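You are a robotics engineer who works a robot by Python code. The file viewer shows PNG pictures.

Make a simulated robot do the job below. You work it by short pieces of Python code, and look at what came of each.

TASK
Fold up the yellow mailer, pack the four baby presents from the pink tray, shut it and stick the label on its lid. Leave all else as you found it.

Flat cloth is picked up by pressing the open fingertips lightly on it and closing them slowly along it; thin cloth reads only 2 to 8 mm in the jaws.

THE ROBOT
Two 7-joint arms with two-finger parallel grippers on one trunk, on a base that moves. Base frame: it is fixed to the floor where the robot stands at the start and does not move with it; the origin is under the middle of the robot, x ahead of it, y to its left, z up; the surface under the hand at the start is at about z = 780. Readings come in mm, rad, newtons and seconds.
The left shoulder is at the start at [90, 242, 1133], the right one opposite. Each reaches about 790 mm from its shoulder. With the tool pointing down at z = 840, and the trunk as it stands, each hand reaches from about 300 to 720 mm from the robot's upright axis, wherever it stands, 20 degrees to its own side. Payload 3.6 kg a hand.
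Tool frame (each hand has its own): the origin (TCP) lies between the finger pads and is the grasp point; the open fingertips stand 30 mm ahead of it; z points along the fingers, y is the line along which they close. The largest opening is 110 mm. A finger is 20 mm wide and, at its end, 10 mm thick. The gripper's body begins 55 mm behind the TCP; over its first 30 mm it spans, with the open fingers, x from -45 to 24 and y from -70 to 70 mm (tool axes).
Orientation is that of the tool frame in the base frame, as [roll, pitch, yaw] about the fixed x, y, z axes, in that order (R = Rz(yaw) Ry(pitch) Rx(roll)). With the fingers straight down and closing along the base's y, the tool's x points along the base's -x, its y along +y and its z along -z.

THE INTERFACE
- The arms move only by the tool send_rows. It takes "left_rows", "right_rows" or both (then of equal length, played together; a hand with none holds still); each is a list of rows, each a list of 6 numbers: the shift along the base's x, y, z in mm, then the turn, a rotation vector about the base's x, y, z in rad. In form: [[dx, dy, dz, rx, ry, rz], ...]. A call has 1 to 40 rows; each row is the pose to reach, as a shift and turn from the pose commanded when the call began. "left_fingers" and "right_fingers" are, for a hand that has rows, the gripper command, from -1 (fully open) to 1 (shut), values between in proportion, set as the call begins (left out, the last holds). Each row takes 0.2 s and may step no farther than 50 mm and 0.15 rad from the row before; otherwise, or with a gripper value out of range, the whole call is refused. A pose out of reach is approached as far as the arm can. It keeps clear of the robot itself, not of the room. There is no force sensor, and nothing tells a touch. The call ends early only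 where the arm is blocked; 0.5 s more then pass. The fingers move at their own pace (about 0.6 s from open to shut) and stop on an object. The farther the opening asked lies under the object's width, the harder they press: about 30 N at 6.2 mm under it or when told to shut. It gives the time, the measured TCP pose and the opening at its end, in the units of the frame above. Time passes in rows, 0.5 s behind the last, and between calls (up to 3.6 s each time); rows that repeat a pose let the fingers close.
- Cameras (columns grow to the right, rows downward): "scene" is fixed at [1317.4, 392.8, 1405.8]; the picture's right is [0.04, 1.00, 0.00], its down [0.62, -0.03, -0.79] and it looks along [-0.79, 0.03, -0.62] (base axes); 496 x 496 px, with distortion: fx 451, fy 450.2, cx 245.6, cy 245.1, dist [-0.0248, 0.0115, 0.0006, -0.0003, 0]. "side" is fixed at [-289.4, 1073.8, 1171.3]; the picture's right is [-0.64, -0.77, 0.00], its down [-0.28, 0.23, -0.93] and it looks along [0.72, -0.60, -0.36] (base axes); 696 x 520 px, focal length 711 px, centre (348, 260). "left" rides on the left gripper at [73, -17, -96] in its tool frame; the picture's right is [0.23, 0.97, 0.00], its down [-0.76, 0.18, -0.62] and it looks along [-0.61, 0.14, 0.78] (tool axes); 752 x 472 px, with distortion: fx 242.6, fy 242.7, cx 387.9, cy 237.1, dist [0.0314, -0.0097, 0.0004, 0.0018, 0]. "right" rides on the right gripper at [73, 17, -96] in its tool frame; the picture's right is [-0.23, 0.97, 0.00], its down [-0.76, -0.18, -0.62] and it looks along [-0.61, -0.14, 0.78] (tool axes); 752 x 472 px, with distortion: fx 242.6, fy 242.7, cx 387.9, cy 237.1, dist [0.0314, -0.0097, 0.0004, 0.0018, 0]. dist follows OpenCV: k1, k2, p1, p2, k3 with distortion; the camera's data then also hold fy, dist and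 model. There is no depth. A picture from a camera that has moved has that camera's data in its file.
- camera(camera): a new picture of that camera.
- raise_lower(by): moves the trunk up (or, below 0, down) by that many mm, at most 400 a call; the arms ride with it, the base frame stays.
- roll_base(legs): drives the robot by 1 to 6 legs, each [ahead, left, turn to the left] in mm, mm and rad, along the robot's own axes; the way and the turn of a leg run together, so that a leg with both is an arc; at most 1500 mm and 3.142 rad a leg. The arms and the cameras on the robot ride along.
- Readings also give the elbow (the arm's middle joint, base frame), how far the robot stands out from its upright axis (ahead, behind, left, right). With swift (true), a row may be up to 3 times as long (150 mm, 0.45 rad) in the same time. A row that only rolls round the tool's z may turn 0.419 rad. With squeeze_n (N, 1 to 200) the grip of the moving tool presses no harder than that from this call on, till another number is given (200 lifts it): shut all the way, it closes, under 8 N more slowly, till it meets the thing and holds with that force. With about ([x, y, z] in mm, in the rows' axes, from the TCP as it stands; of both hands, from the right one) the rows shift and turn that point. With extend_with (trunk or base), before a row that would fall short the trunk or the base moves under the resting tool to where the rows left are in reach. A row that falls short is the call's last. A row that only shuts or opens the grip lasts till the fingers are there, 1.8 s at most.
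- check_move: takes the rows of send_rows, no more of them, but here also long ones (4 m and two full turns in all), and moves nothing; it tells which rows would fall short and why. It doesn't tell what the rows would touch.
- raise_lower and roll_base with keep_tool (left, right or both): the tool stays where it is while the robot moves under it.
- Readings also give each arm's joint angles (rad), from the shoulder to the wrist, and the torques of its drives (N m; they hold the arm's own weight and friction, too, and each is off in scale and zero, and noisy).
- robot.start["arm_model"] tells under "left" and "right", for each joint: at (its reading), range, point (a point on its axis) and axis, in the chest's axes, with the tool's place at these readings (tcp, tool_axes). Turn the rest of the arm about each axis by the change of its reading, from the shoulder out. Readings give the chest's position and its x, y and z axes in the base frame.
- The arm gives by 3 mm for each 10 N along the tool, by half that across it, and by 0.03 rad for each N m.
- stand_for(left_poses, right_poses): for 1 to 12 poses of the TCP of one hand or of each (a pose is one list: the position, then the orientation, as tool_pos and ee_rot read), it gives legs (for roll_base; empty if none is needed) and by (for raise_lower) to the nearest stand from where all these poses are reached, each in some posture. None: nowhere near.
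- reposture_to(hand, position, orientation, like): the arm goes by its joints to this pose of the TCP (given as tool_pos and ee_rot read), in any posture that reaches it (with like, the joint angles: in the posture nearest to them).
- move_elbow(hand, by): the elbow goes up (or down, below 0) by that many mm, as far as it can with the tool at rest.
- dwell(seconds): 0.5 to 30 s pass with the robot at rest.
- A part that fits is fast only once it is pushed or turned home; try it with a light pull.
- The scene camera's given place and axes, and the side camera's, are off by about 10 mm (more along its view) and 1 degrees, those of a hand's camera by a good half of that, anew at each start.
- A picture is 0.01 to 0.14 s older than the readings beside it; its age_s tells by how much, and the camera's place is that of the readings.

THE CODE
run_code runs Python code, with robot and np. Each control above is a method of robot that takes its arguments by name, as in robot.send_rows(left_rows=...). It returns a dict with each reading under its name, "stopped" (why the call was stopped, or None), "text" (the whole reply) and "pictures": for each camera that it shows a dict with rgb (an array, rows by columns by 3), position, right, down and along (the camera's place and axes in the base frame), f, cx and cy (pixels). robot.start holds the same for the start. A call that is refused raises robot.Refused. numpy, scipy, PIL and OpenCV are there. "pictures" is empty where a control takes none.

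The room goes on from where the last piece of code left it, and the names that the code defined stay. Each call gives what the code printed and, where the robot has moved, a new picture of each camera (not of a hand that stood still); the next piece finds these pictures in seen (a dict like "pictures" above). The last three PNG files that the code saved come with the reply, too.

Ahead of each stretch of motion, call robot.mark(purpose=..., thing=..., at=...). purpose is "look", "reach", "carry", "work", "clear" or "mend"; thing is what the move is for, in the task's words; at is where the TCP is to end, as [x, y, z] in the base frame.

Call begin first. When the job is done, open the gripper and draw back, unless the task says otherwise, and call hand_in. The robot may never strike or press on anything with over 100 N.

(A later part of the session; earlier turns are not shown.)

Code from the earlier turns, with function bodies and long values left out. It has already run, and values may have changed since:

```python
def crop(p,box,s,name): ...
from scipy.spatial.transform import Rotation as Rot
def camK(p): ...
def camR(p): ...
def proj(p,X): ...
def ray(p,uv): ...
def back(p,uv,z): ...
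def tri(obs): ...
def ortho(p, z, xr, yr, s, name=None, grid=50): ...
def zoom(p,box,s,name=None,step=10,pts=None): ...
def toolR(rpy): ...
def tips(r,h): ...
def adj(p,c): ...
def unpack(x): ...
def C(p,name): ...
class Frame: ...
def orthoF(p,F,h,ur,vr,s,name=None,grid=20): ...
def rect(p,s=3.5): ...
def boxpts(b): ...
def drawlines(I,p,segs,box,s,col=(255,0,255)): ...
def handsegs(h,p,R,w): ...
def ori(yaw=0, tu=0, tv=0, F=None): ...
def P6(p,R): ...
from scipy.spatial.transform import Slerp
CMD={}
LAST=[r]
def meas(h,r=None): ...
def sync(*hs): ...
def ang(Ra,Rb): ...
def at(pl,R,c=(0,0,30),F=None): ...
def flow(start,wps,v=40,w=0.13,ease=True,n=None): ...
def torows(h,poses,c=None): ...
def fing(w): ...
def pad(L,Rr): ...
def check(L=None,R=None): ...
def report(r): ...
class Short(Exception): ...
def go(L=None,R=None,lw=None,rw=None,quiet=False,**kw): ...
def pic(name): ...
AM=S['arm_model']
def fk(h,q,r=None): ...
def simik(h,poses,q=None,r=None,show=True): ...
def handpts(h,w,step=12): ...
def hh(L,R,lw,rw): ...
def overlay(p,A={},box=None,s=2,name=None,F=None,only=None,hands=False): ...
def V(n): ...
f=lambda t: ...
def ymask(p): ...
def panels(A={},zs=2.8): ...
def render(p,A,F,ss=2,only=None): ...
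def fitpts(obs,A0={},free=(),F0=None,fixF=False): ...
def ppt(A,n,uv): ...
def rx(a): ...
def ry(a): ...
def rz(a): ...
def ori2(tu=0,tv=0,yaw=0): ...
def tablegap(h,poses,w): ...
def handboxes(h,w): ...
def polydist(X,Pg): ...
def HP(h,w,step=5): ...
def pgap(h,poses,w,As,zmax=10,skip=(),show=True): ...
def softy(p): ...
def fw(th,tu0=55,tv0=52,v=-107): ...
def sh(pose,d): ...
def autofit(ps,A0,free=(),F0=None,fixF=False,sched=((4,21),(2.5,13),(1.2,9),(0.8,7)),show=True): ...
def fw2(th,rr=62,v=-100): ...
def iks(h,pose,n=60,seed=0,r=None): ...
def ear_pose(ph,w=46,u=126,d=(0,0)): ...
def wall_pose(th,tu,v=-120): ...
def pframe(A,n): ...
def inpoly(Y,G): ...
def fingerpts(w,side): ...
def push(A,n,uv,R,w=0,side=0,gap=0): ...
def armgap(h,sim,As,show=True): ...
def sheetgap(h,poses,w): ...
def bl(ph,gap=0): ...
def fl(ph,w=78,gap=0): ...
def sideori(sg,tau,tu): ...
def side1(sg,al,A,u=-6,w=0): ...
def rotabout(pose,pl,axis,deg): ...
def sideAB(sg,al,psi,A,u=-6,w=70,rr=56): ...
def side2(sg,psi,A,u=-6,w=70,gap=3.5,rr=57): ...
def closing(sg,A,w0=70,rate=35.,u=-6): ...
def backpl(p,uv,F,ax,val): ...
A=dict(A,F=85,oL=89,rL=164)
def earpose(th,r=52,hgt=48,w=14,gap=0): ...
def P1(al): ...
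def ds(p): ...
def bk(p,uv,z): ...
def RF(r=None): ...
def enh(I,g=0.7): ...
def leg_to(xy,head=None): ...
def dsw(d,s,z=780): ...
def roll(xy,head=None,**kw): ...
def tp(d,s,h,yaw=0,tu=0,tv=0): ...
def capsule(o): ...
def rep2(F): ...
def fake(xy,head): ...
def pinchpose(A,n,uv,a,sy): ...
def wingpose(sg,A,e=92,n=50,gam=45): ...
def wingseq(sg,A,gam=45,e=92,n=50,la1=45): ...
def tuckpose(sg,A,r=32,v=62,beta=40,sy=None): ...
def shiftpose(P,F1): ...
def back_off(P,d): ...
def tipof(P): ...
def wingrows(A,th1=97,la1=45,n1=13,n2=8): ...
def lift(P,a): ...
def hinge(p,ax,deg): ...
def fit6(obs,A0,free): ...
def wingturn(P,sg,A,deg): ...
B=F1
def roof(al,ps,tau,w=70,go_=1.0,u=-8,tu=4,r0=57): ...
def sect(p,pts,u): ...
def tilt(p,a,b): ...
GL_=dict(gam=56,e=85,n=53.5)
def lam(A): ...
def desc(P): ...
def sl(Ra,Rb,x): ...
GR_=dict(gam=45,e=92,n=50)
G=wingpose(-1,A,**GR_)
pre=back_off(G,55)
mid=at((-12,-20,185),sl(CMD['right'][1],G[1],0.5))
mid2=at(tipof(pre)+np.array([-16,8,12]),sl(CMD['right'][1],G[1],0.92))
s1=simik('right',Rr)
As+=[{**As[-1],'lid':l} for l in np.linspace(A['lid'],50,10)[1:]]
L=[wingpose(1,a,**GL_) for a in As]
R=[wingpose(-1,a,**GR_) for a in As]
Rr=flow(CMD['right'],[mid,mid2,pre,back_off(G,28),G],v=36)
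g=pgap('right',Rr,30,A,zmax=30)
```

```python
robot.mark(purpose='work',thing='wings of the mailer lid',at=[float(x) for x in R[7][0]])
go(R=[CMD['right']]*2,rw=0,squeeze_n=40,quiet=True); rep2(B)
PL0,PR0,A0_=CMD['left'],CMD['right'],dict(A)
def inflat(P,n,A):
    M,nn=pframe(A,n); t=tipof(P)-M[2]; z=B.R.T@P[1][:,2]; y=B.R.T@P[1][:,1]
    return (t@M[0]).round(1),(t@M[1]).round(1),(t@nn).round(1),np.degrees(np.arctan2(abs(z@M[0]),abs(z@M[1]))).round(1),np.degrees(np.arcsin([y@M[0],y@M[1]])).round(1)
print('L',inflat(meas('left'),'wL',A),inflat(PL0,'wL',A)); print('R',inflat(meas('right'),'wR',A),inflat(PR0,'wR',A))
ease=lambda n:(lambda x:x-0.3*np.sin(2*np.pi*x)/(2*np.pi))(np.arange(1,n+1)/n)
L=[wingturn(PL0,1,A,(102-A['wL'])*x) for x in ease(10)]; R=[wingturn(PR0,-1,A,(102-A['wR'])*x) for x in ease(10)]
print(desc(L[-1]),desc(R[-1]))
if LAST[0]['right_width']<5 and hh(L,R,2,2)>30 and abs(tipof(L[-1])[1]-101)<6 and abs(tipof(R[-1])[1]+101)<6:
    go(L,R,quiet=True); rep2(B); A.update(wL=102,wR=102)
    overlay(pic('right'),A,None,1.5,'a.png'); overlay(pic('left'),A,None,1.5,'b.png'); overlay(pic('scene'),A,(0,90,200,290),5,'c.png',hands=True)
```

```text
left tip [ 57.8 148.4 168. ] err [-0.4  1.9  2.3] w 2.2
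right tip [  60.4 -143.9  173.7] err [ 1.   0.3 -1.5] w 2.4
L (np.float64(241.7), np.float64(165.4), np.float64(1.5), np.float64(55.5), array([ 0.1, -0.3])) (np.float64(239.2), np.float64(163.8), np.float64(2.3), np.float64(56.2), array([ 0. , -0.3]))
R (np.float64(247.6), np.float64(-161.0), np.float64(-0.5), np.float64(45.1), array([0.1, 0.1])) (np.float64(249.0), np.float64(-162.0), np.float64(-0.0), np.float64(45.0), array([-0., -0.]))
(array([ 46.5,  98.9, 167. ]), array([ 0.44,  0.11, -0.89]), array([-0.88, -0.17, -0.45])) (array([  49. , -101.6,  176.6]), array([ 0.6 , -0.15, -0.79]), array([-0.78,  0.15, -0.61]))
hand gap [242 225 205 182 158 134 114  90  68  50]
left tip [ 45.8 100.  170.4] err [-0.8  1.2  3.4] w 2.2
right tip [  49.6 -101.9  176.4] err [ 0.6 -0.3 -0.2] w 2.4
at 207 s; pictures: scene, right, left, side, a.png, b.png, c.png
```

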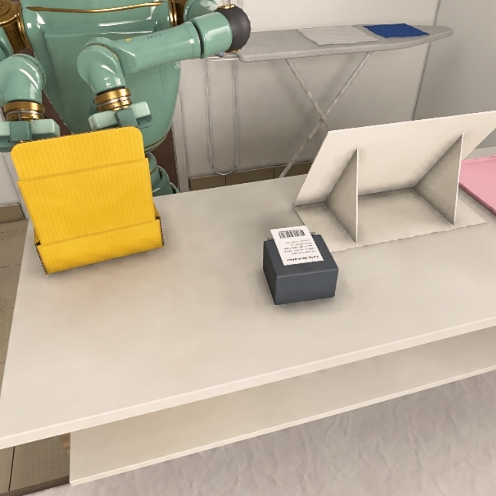

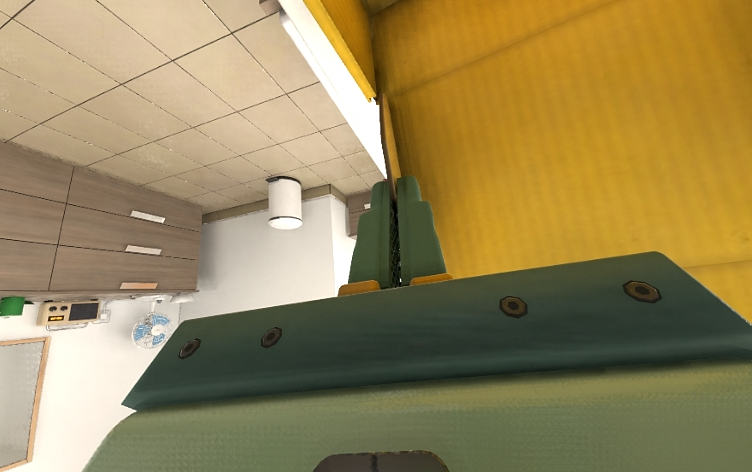

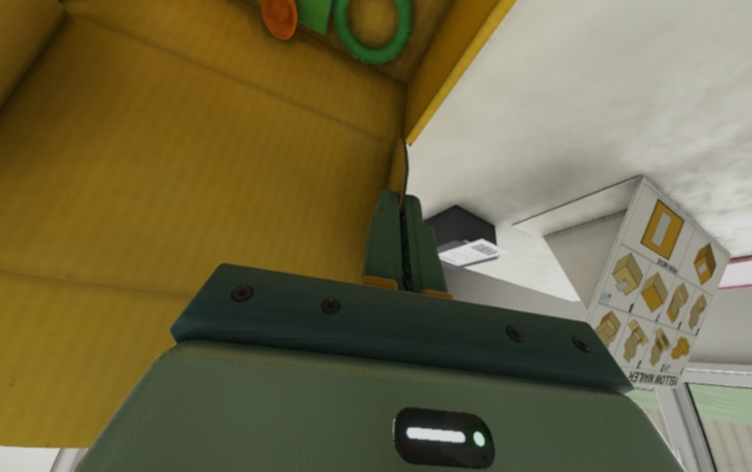

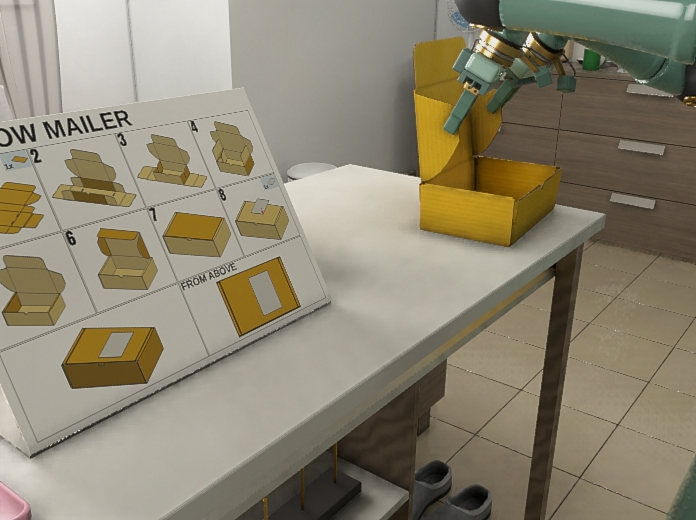

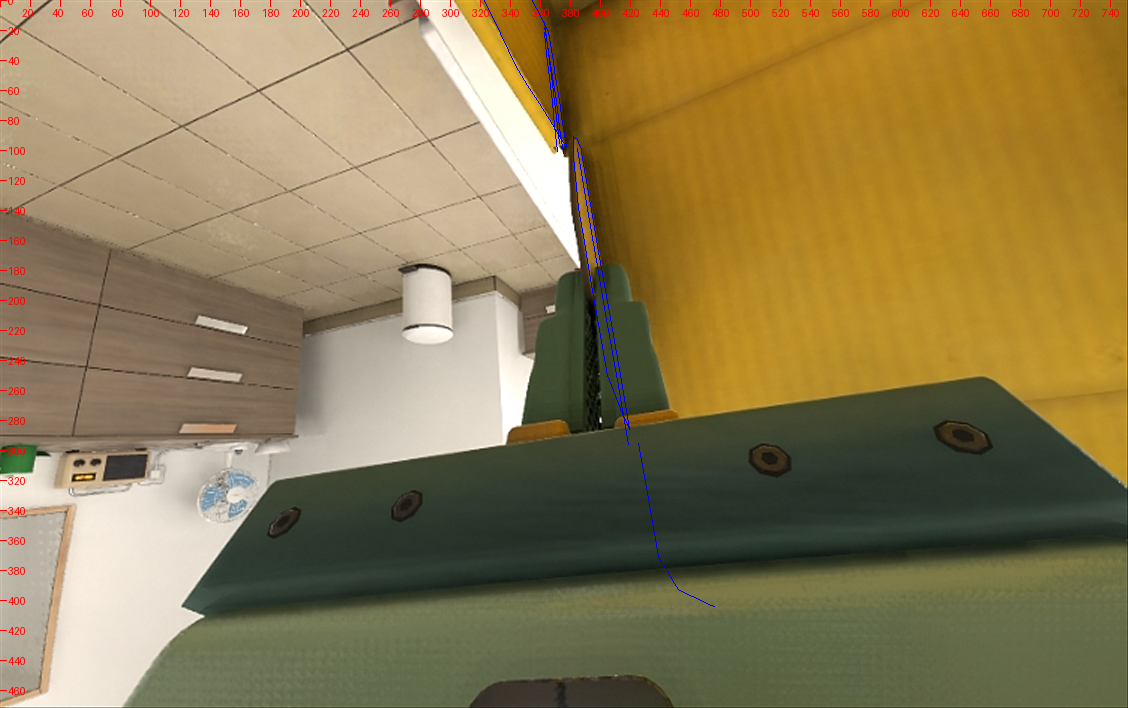

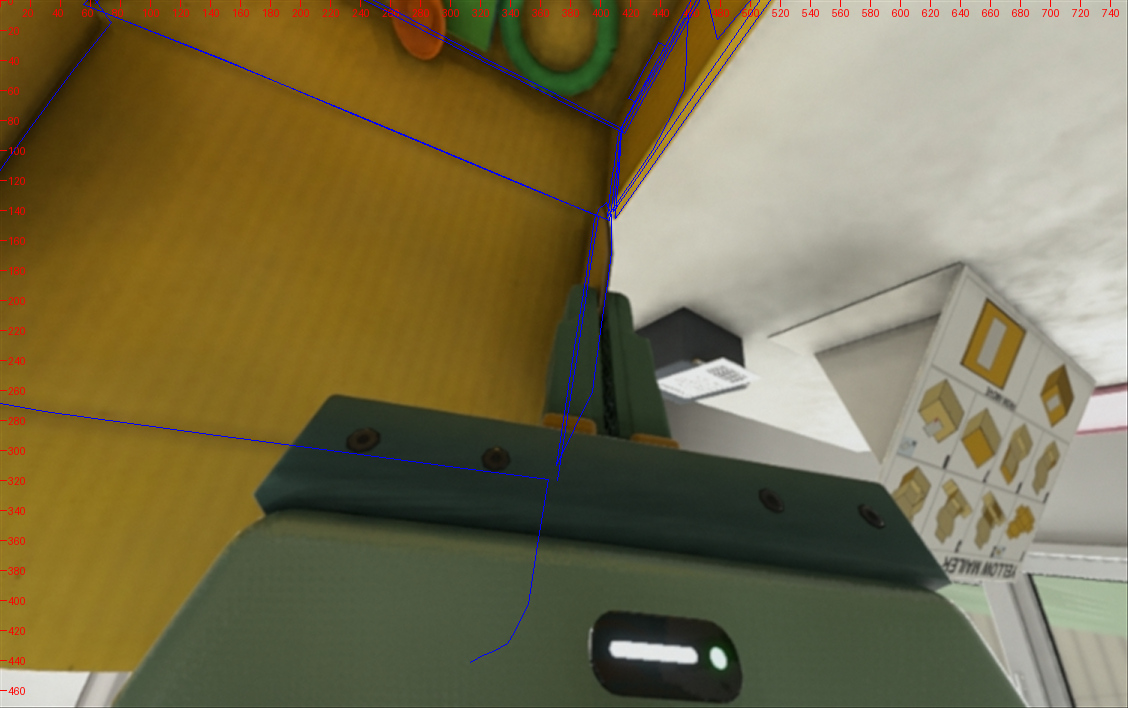

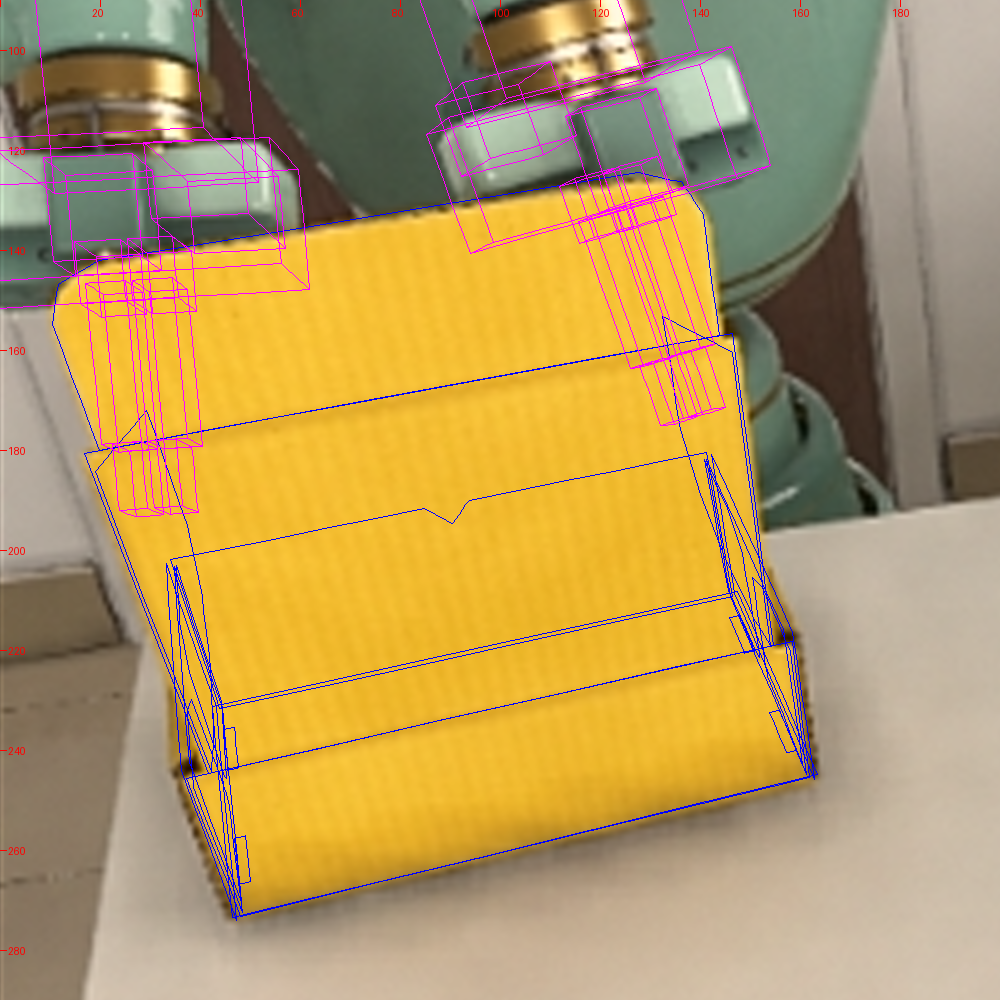

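```python
from PIL import Image
def side2(ims,name):
    W=sum(i.size[0] for i in ims); H=max(i.size[1] for i in ims); O=Image.new('RGB',(W,H)); x=0
    for i in ims: O.paste(i,(x,0)); x+=i.size[0]
    O.save(name)
pr=V('right'); pl=V('left')
side2([enh(zoom(pr,(320,30,430,190),6,step=20)),enh(zoom(pl,(360,60,470,220),6,step=20))],'a.png')
side2([enh(zoom(V('side'),(405,30,575,260),4,step=20)),overlay(V('side'),A,(405,30,575,260),4)],'b.png')
```

```text
at 207 s; pictures: a.png, b.png
```

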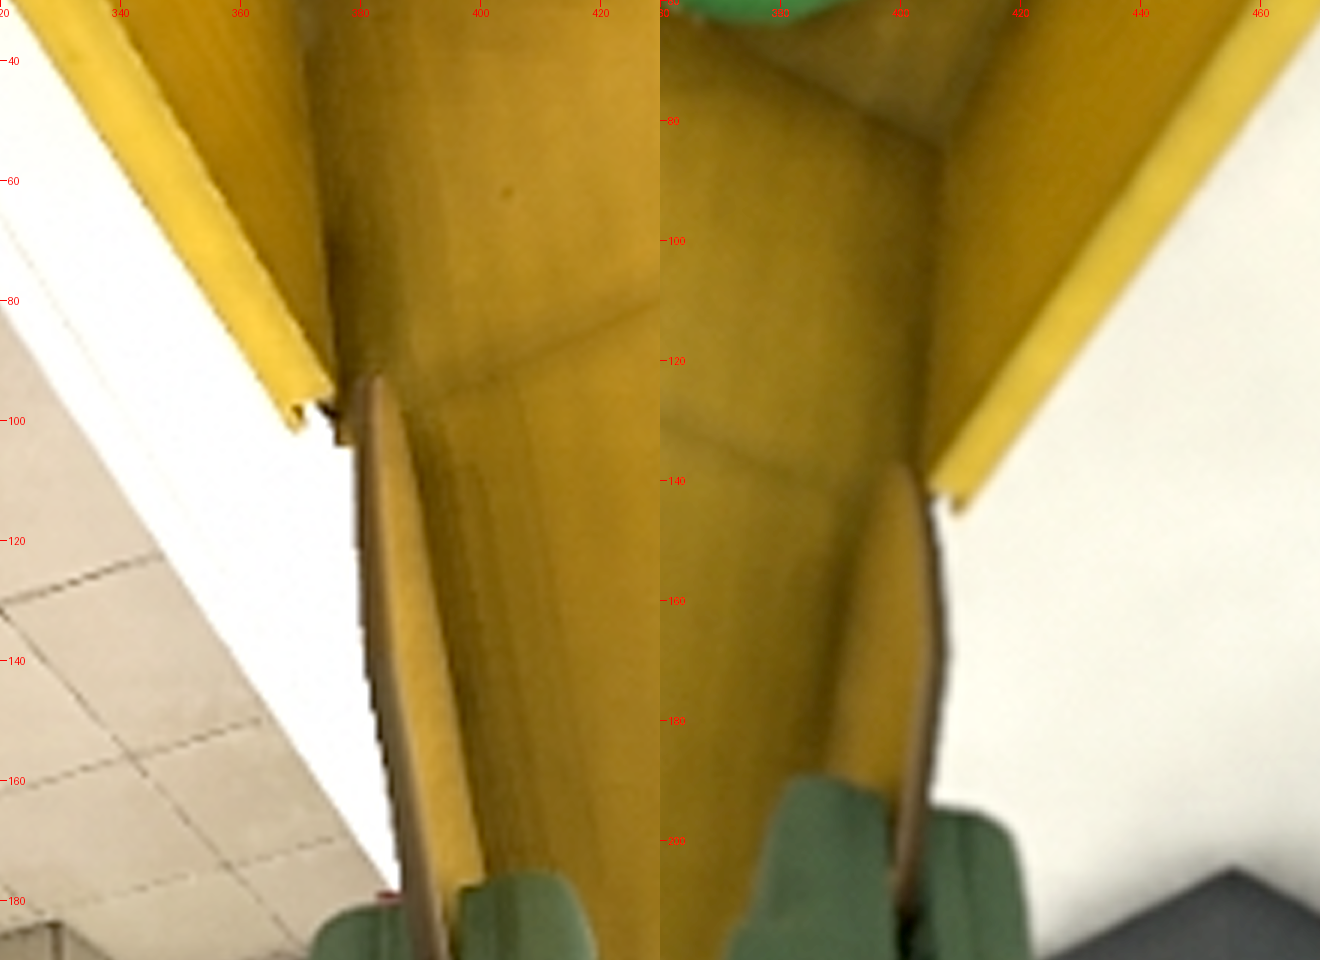

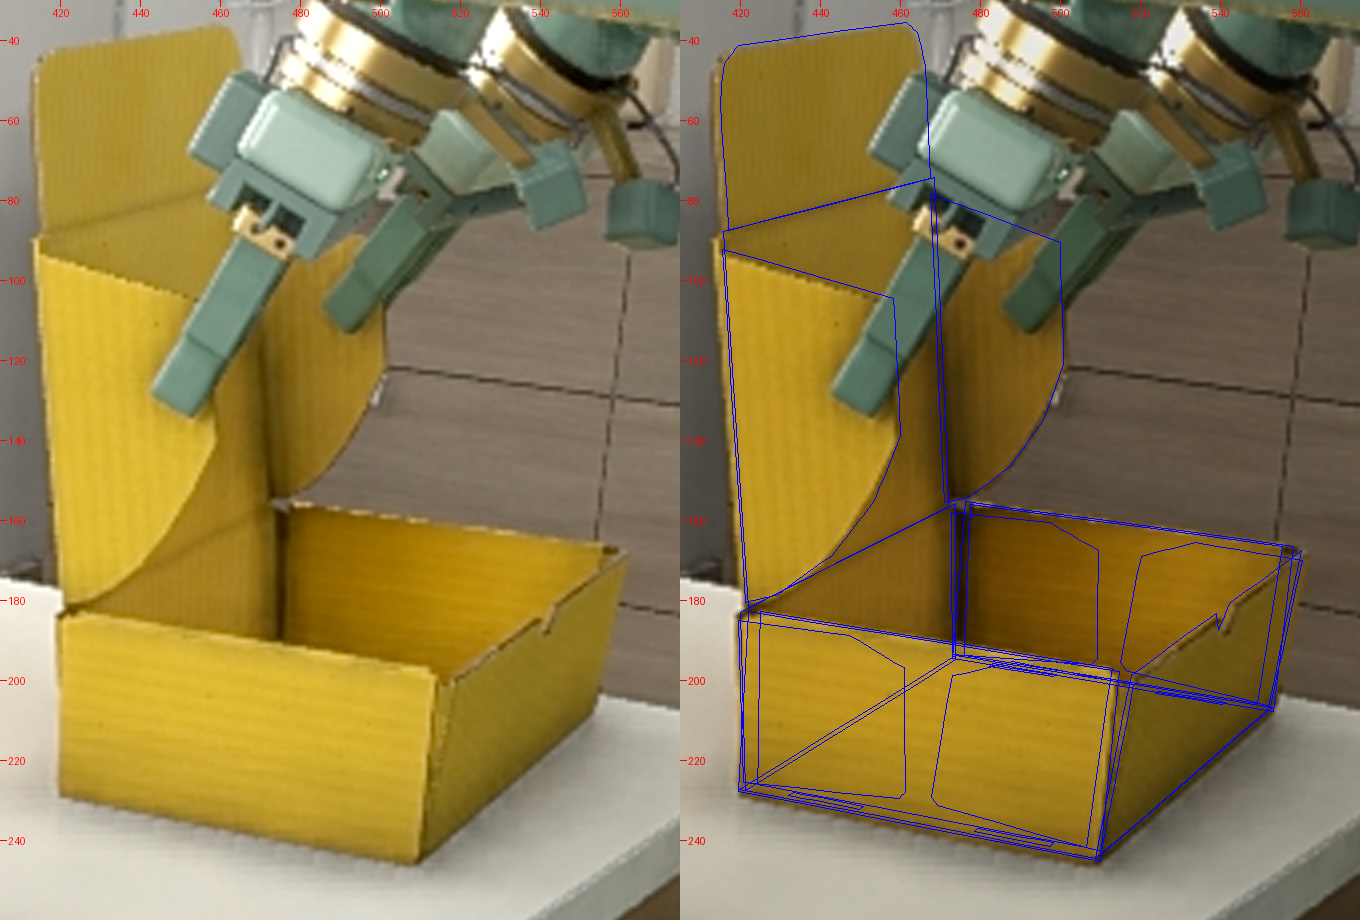

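```python
ML,MR=meas('left'),meas('right'); eL=ML[0]-CMD['left'][0]; eR=MR[0]-CMD['right'][0]
GLm=(ML[0],CMD['left'][1]); GRm=(MR[0],CMD['right'][1]); A1_=dict(A)
HP0=np.r_[157,0,1]@pframe(A,'lid')[0]; print(HP0)
def lidrot(P,deg,e=0): 
    Q=rotabout(P,HP0,(0,-1,0),deg); return (Q[0]-e,Q[1])
xs=ease(7); L=[lidrot(GLm,27*x,eL*(1-0.6*x)) for x in xs]; R=[lidrot(GRm,27*x,eR*(1-x)) for x in xs]
An={**A,'lid':A['lid']+27}; print(desc(L[-1]),desc(wingpose(1,An,**GL_)),desc(R[-1]),desc(wingpose(-1,An,**GR_)))
if np.linalg.norm(tipof(R[-1])-tipof(wingpose(-1,An,**GR_)))<4:
    robot.mark(purpose='work',thing='lid of the mailer',at=[float(x) for x in R[-1][0]])
    go(L,R,quiet=True); rep2(B); A.update(An)
    side2([enh(zoom(pic('right'),(300,30,430,190),5,step=20)),enh(zoom(pic('left'),(360,60,490,220),5,step=20))],'a.png')
    p=pic('side'); side2([enh(zoom(p,(405,30,575,260),4,step=20)),overlay(p,A,(405,30,575,260),4)],'b.png')
```

```text
[85.798  0.    79.103]
(array([  9. ,  99.6, 140.9]), array([ 0.79,  0.11, -0.6 ]), array([-0.58, -0.17, -0.8 ])) (array([  7.9, 100.9, 141.5]), array([ 0.79,  0.12, -0.6 ]), array([-0.57, -0.17, -0.8 ])) (array([   9.4, -101.9,  149.3]), array([ 0.89, -0.15, -0.43]), array([-0.41,  0.15, -0.9 ])) (array([   8.7, -101.6,  149.2]), array([ 0.89, -0.15, -0.43]), array([-0.41,  0.15, -0.9 ]))
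left tip [  8.  100.7 142.2] err [-0.9  1.   1.3] w 2.2
right tip [   9.4 -102.   149.4] err [-0.1  0.1  0. ] w 2.4
at 209 s; pictures: scene, right, left, side, a.png, b.png
```

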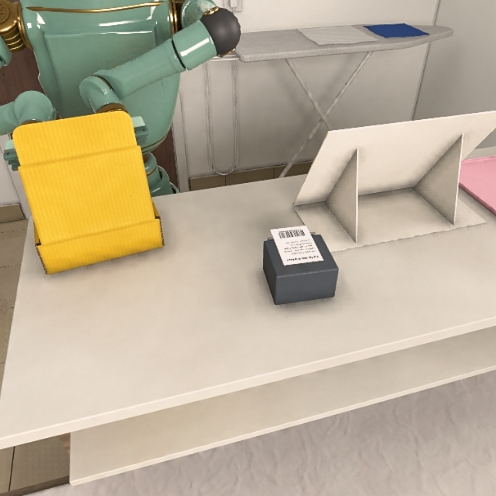

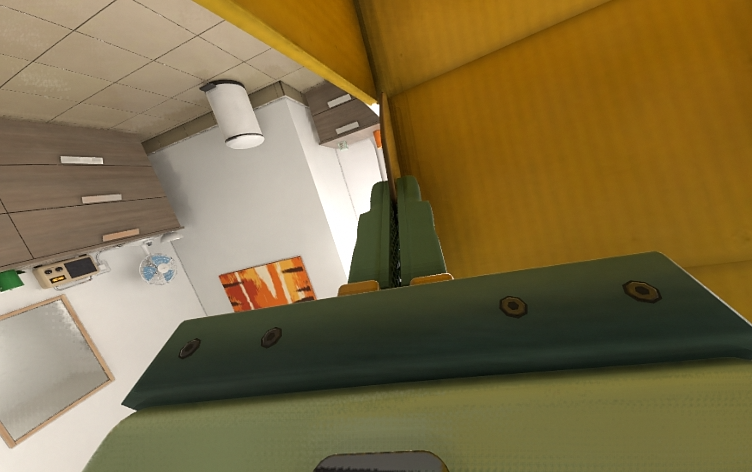

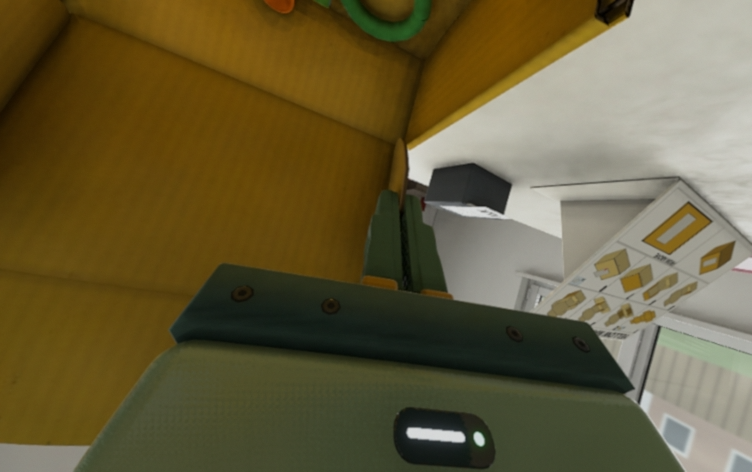

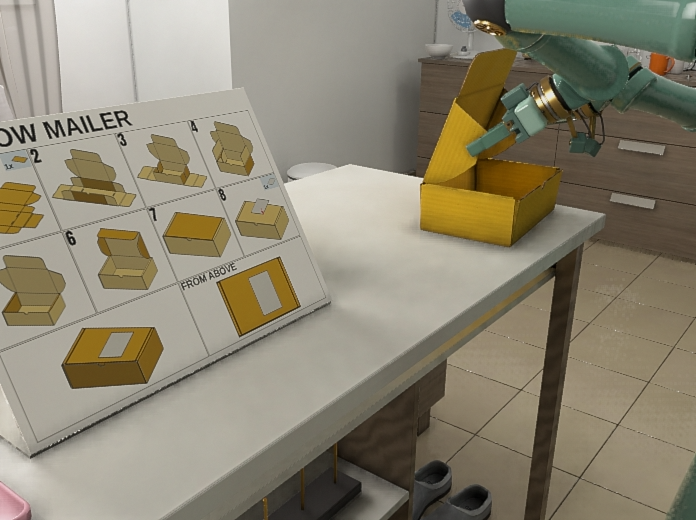

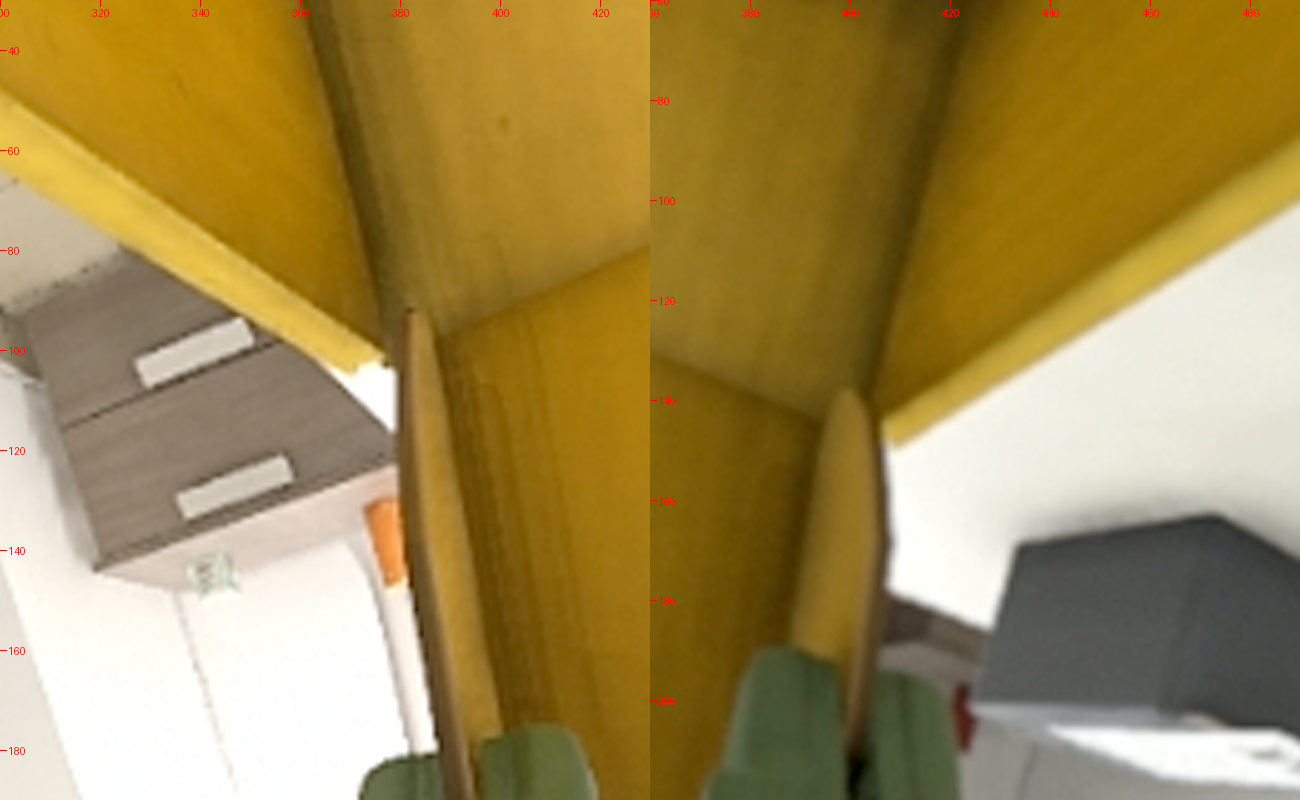

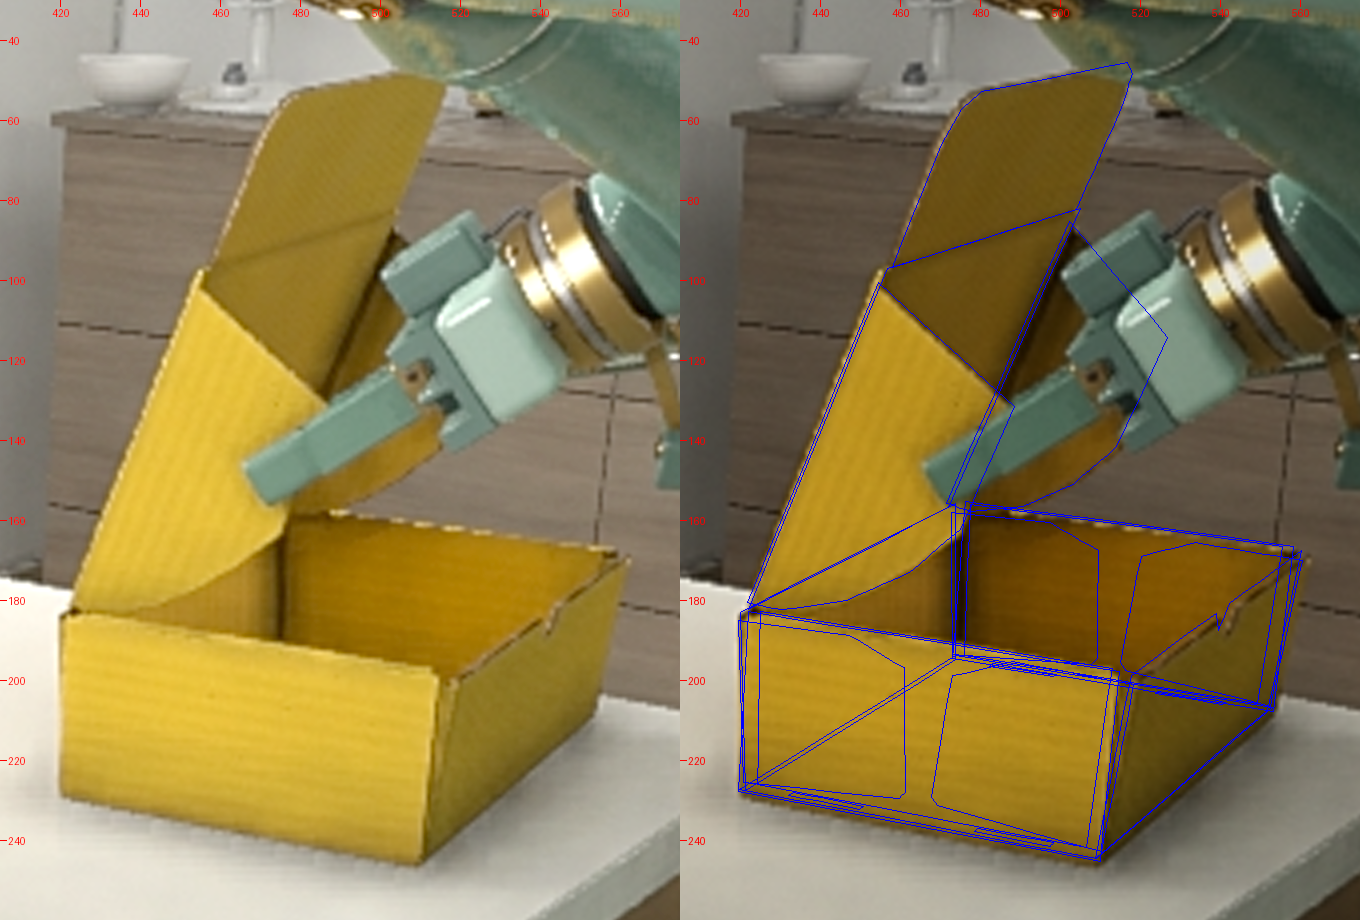

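```python
xs=ease(7); d0=27; d1=52.3
L=[lidrot(GLm,d0+(d1-d0)*x,eL*0.4*(1-0.5*x)) for x in xs]; R=[lidrot(GRm,d0+(d1-d0)*x) for x in xs]
As=[{**A1_,'lid':A1_['lid']+d0+(d1-d0)*x,'F':83} for x in xs]
g=pgap('left',L,2,As,skip=('wL',),zmax=30)+pgap('right',R,2,As,skip=('wR',),zmax=30); tablegap('left',L,2); tablegap('right',R,2)
t=check(L,R)
if 'every row' in t and min(d for n,d in g)>=8:
    robot.mark(purpose='work',thing='lid of the mailer',at=[float(x) for x in R[-1][0]])
    go(L,R,quiet=True); rep2(B); A.update(As[-1])
    side2([enh(zoom(pic('right'),(200,0,480,220),2.5,step=20)),enh(zoom(pic('left'),(300,20,580,240),2.5,step=20))],'a.png')
    p=pic('side'); side2([enh(zoom(p,(405,50,605,260),3.5,step=20)),overlay(p,A,(405,50,605,260),3.5)],'b.png')
    overlay(pic('scene'),A,(0,90,200,290),5,'c.png')
```

```text
panel gap lid:40 lid:40 iL:35 iL:28 iL:21 iL:16 iL:12
panel gap lid:38 lid:38 lid:38 iR:35 F:26 F:18 F:12
table gap [128 118 101  82  65  52  41]
table gap [111  98  81  63  47  34  24]
every row is in reach
left tip [-12.1 101.9 105.2] err [-1.3  1.9  2.7] w 2.2
right tip [ -13.8 -101.1  111.2] err [-0.5  0.8  1.1] w 2.4
at 211 s; pictures: scene, right, left, side, a.png, b.png, c.png
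```

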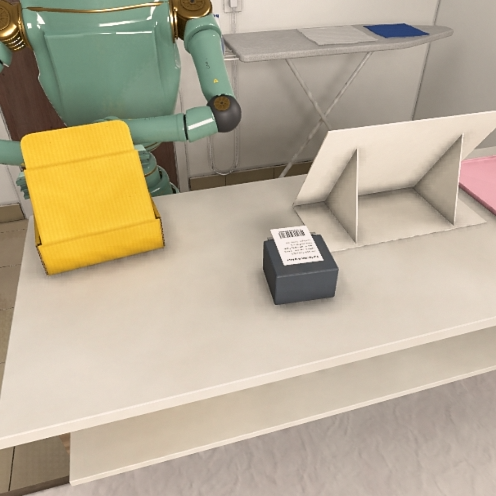

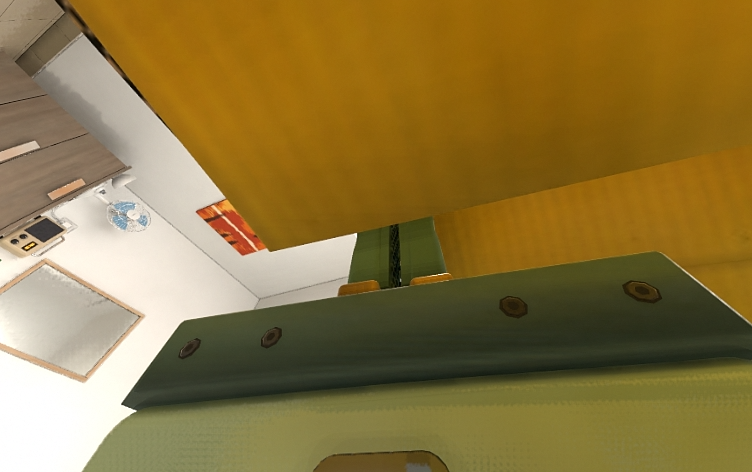

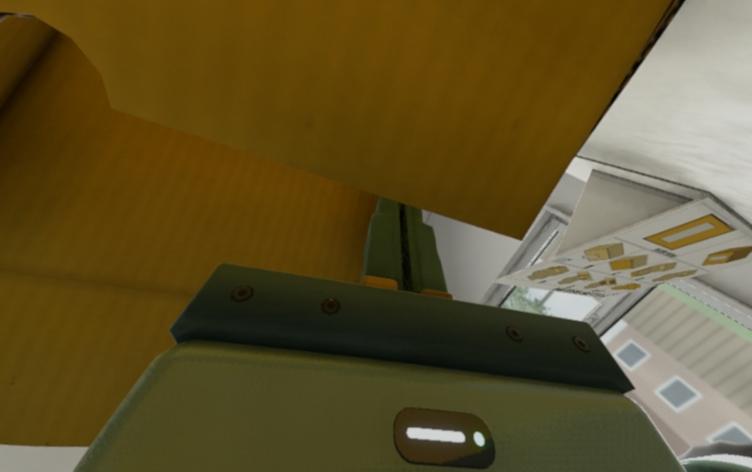

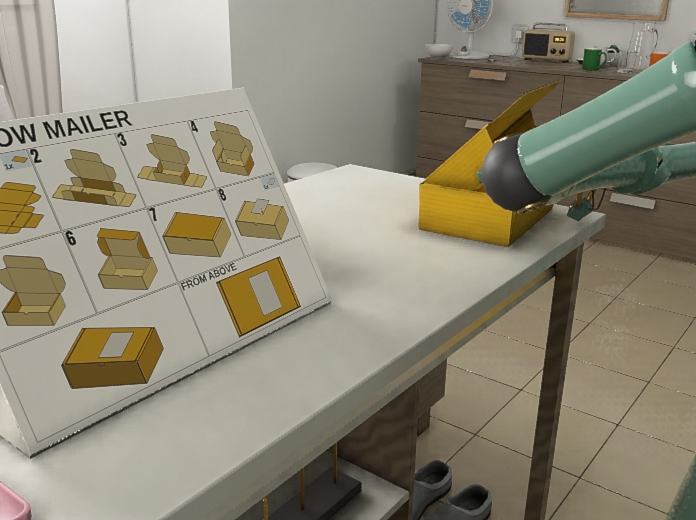

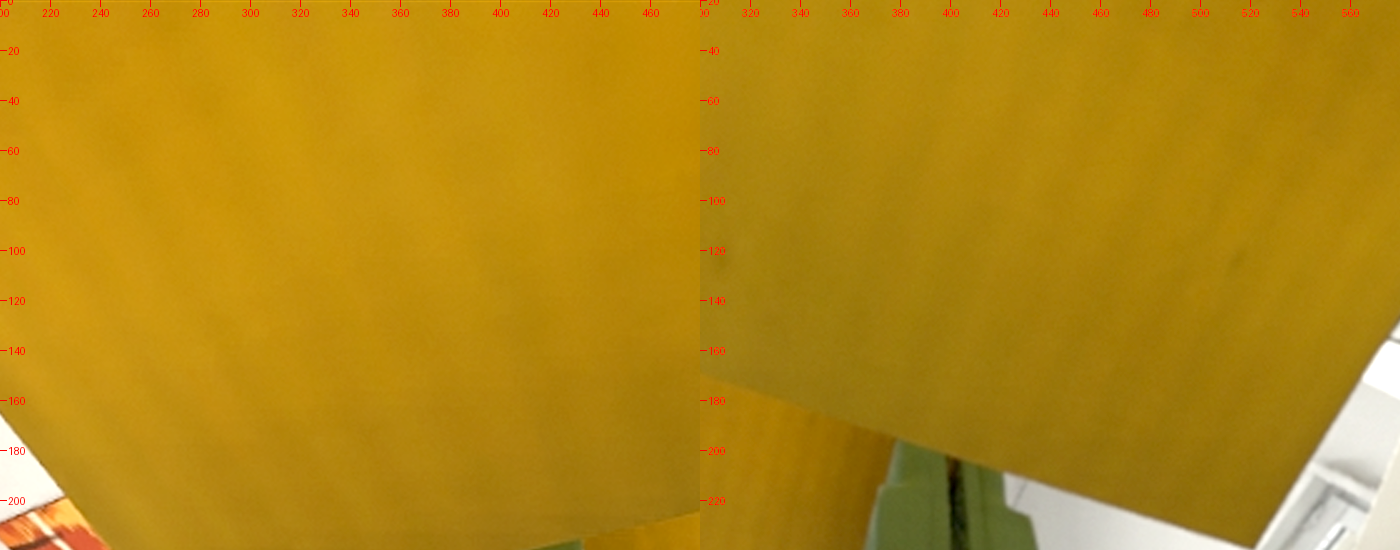

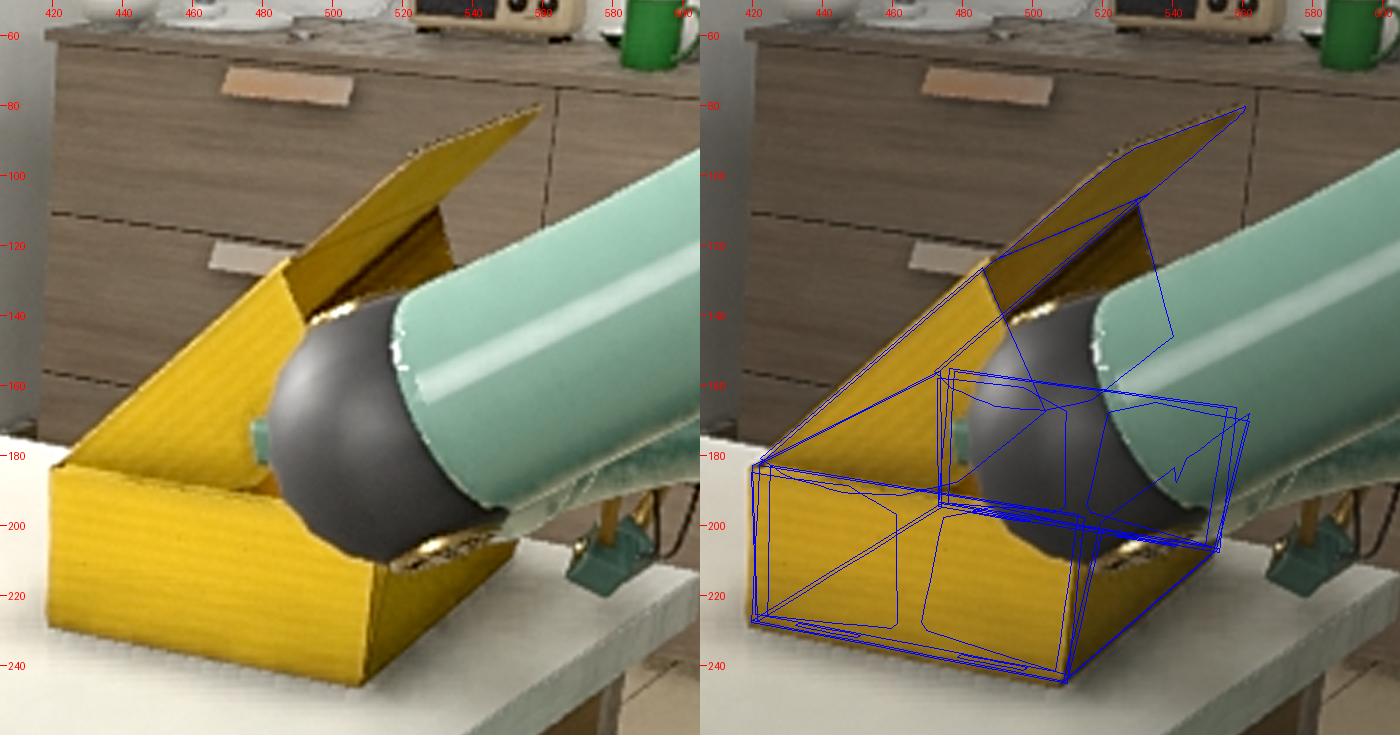

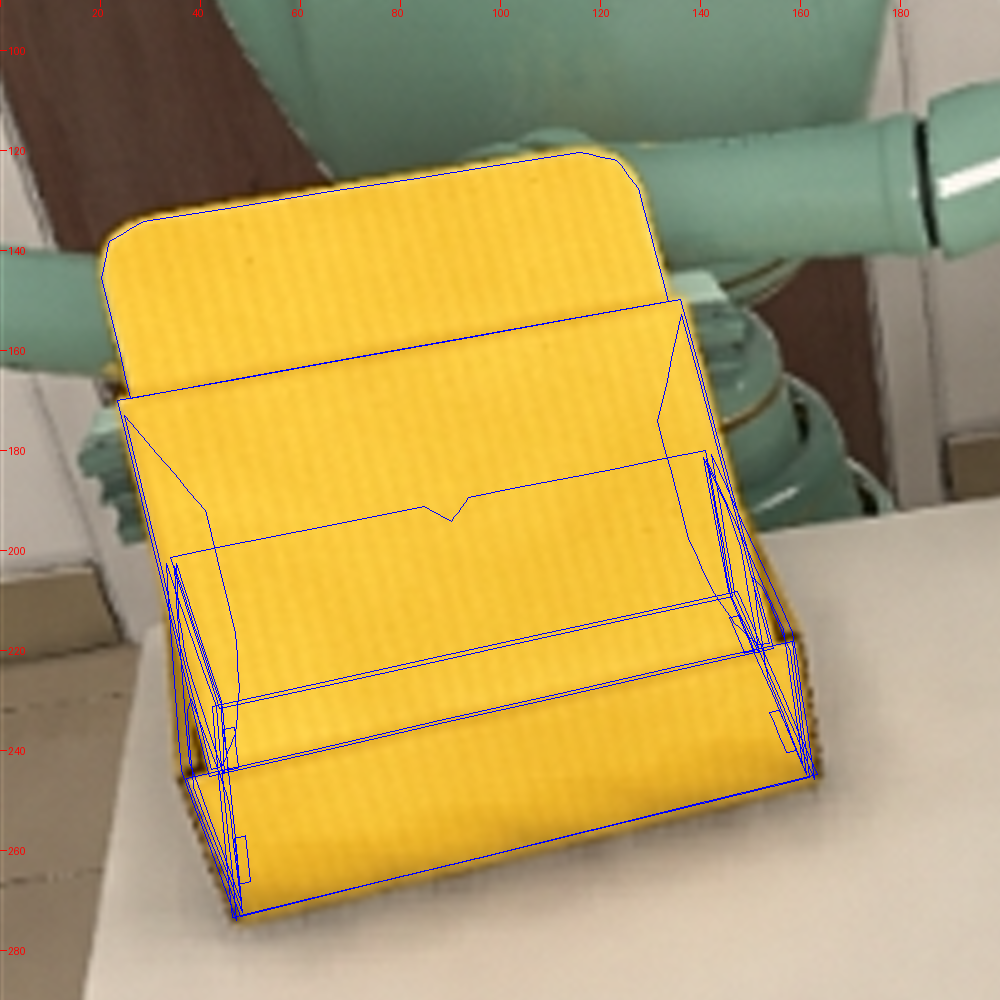

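```python
print(LAST[0]['left_joint angles'],LAST[0]['left_elbow'],LAST[0]['right_joint angles'],LAST[0]['right_elbow'],LAST[0]['left_joint torques'])
A.update(wL=102); WL=64; VL=14
Aw={**A,'wL':92}
def tuckp(A,r,tu,gap=0,v=None): return push(A,'tuck',(312+r,VL if v is None else v),ori(tu=tu),w=WL,side=0,gap=gap)
P0=tuckp(Aw,48,5,gap=3); print(desc(P0))
b1=back_off(CMD['left'],50)
w2=at((-112,98,180),sl(CMD['left'][1],P0[1],0.35))
w3=at((-100,55,268),sl(CMD['left'][1],P0[1],0.8))
w4=at(tipof(P0)+np.array([-4,6,28]),P0[1])
L=flow(b1,[w2,w3,w4,P0],v=40); print(len(L)); print(np.array([tipof(p) for p in L]).round())
pgap('left',L,WL,Aw,zmax=30); hh(L,None,WL,2); s=simik('left',[b1]+L); armgap('left',s,Aw); tablegap('left',L,WL); sheetgap
ts=92*ease(12); As=[{**Aw,'tuck':t} for t in ts]
L2=[tuckp(a,48+2*a['tuck']/92,5+30*a['tuck']/92) for a in As]
print(np.array([tipof(p) for p in L2]).round())
pgap('left',L2,WL,As,zmax=30,skip=('tuck',)); hh(L2,None,WL,2); pgap('right',[CMD['right']]*len(As),2,As,zmax=30,skip=('wR','F','FR','iR','oR'))
s=simik('left',L2,q=s[-1][0]); check([b1]+L+L2)
```

```text
[1.19, 0.227, -1.681, 1.855, 0.75, -2.648, 2.985] [211.9, 385.0, 963.1] [0.796, 0.648, -1.265, 1.969, -0.438, -1.346, 2.124] [194.9, -313.3, 921.7] [13.32, -4.54, 5.51, 3.04, -1.27, -1.0, -0.08]
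(array([-49.5,  14. , 230.9]), array([ 0.09,  0.  , -1.  ]), array([-1.  , -0.  , -0.09]))
14
[[ -71.   97.  123.]
 [ -83.   99.  134.]
 [ -95.  101.  147.]
 [-105.  101.  162.]
 [-112.   98.  179.]
 [-114.   93.  200.]
 [-113.   85.  226.]
 [-110.   74.  249.]
 [-105.   63.  265.]
 [ -98.   53.  268.]
 [ -79.   39.  265.]
 [ -59.   26.  262.]
 [ -52.   18.  255.]
 [ -49.   14.  231.]]
panel gap oL:28 oL:41 F:58 tuck:59 tuck:52 tuck:40 tuck:27 tuck:28 tuck:35 tuck:34 tuck:26 tuck:21 tuck:18 tuck:3
hand gap [ 59  64  69  76  86  98 109 122 131 132 127 123 118  94]
left maxerr 383.6 1.148 margin [1.65 0.   0.99 0.27 2.16 0.   0.03] qend [ 1.2  -0.4   0.28  1.88 -0.25 -2.86  1.22]
arm gap F:98 F:116 tuck:121 tuck:122 tuck:123 tuck:124 tuck:120 tuck:85 tuck:71 tuck:97 tuck:99 tuck:101 tuck:99 tuck:98 tuck:100
table gap [ 93 119 134 150 168 190 217 243 260 264 263 260 255 230]
[[-56.  14. 226.]
 [-60.  14. 222.]
 [-64.  14. 217.]
 [-68.  14. 210.]
 [-71.  14. 202.]
 [-73.  14. 192.]
 [-73.  14. 183.]
 [-71.  14. 174.]
 [-68.  14. 166.]
 [-66.  14. 162.]
 [-63.  14. 158.]
 [-60.  14. 154.]]
panel gap lid:43 lid:42 lid:41 lid:40 lid:40 lid:39 lid:38 lid:38 lid:38 lid:38 lid:38 lid:38
hand gap [87 82 76 68 59 49 40 31 26 23 23 23]
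panel gap lid:38 lid:38 lid:38 lid:38 lid:38 tuck:29 tuck:16 tuck:7 tuck:8 tuck:9 tuck:11 tuck:13
left maxerr 354.2 0.98 margin [1.83 0.   1.87 0.64 2.04 0.   1.  ] qend [ 0.77 -0.4  -0.7   1.77  0.82 -2.86  2.  ]
left hand would fall short: row 7, 8, 9, 10, 11, 12, 13, 14, 15, 16, 17, 18, 19, 20, 21, 22, 23, 24, 25, 26, 27 (row 7: the arm would meet the robot's body; short by 27.0 mm and 0.14 rad; another posture of the arm reaches the last pose; with extend_with the robot looks for a place from which the rows are in reach)
at 211 s; pictures: scene, side
```

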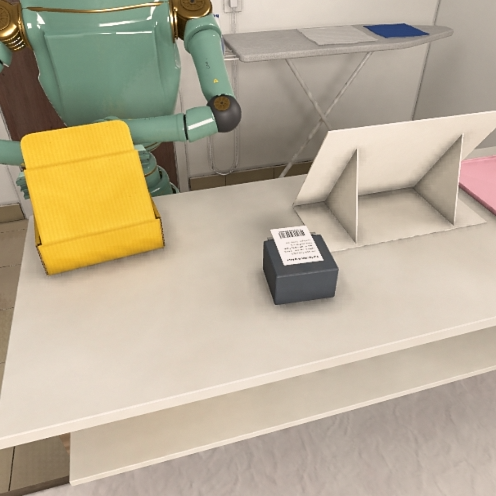

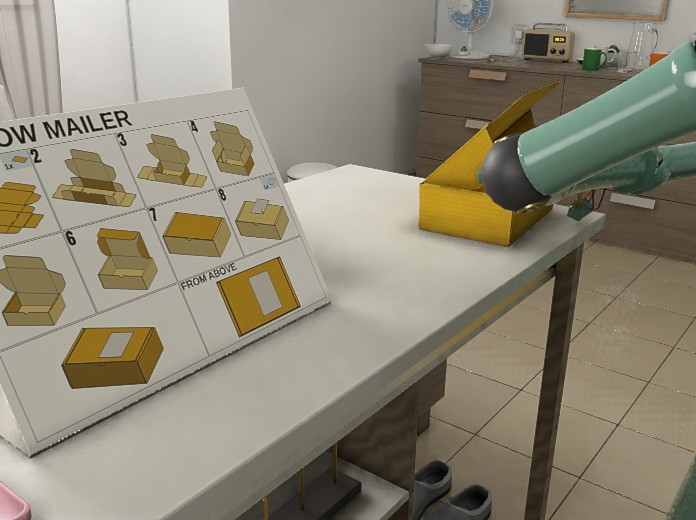

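```python
def trial(tu0=0,VL_=24,show=True):
    global VL; VL=VL_
    P0=tuckp(Aw,48,tu0,gap=3)
    b1=back_off(CMD['left'],38)
    w2=at((-62,150,150),sl(CMD['left'][1],P0[1],0.3))
    w3=at((-58,178,222),sl(CMD['left'][1],P0[1],0.7))
    w4=at((-50,135,266),sl(CMD['left'][1],P0[1],0.95))
    w5=at(tipof(P0)+np.array([2,14,30]),P0[1])
    L=flow(b1,[w2,w3,w4,w5,P0],v=42); print(len(L)); 
    pgap('left',L,WL,Aw,zmax=30); hh(L,None,WL,2); s=simik('left',[b1]+L); armgap('left',s,Aw)
    ts=92*ease(12); As=[{**Aw,'tuck':t} for t in ts]
    L2=[tuckp(a,48+2*a['tuck']/92,tu0+(28-tu0)*a['tuck']/92) for a in As]
    hh(L2,None,WL,2); s=simik('left',L2,q=s[-1][0])
    As3=[{**Aw,'tuck':92+13*x,'lid':50+24*x} for x in np.linspace(0,1,7)[1:]]
    L3=[tuckp(a,50-10*x,28+17*x) for a,x in zip(As3,np.linspace(0,1,7)[1:])]
    pgap('left',L3,WL,As3,zmax=30,skip=('tuck',)); s=simik('left',L3,q=s[-1][0])
    check([b1]+L+L2+L3)
    return b1,L,L2,L3,As,As3
out=trial(0,24)
```

```text
17
panel gap oL:25 wL:20 wL:13 wL:15 wL:18 wL:23 tuck:19 tuck:21 tuck:28 tuck:25 tuck:24 tuck:29 tuck:30 tuck:29 tuck:27 tuck:21 tuck:3
hand gap [ 65  80  95 110 126 144 165 179 188 193 192 185 168 147 133 122  96]
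left maxerr 398.6 1.253 margin [1.54 0.   0.96 0.2  1.99 0.   0.02] qend [ 1.28 -0.4   0.4   1.94 -0.37 -2.86  1.18]
arm gap F:86 F:96 tuck:99 tuck:93 tuck:88 tuck:83 tuck:81 tuck:85 tuck:94 tuck:126 tuck:121 tuck:101 tuck:95 tuck:96 tuck:95 tuck:95 tuck:95 tuck:99
hand gap [89 84 78 70 61 52 43 36 31 29 28 29]
left maxerr 378.4 1.115 margin [1.75 0.   2.05 0.58 2.13 0.   1.16] qend [ 0.72 -0.4  -0.51  1.77  0.73 -2.86  1.84]
panel gap lid:35 lid:33 lid:31 lid:29 F:21 F:13
left maxerr 19.5 0.034 margin [1.87 0.   1.48 0.67 1.96 0.   0.75] qend [ 0.85 -0.07 -1.09  1.85  0.85 -2.62  2.25]
left hand would fall short: row 8, 9, 10, 11, 12, 13, 14, 15, 16, 17, 18, 19, 20, 21, 22, 23, 24, 25, 26, 27, 28, 29, 30, 31, 32, 33 (row 8: the arm would meet the robot's body; short by 10.0 mm and 0.07 rad; another posture of the arm reaches the last pose; with extend_with the robot looks for a place from which the rows are in reach)
at 211 s; pictures: scene, side
```

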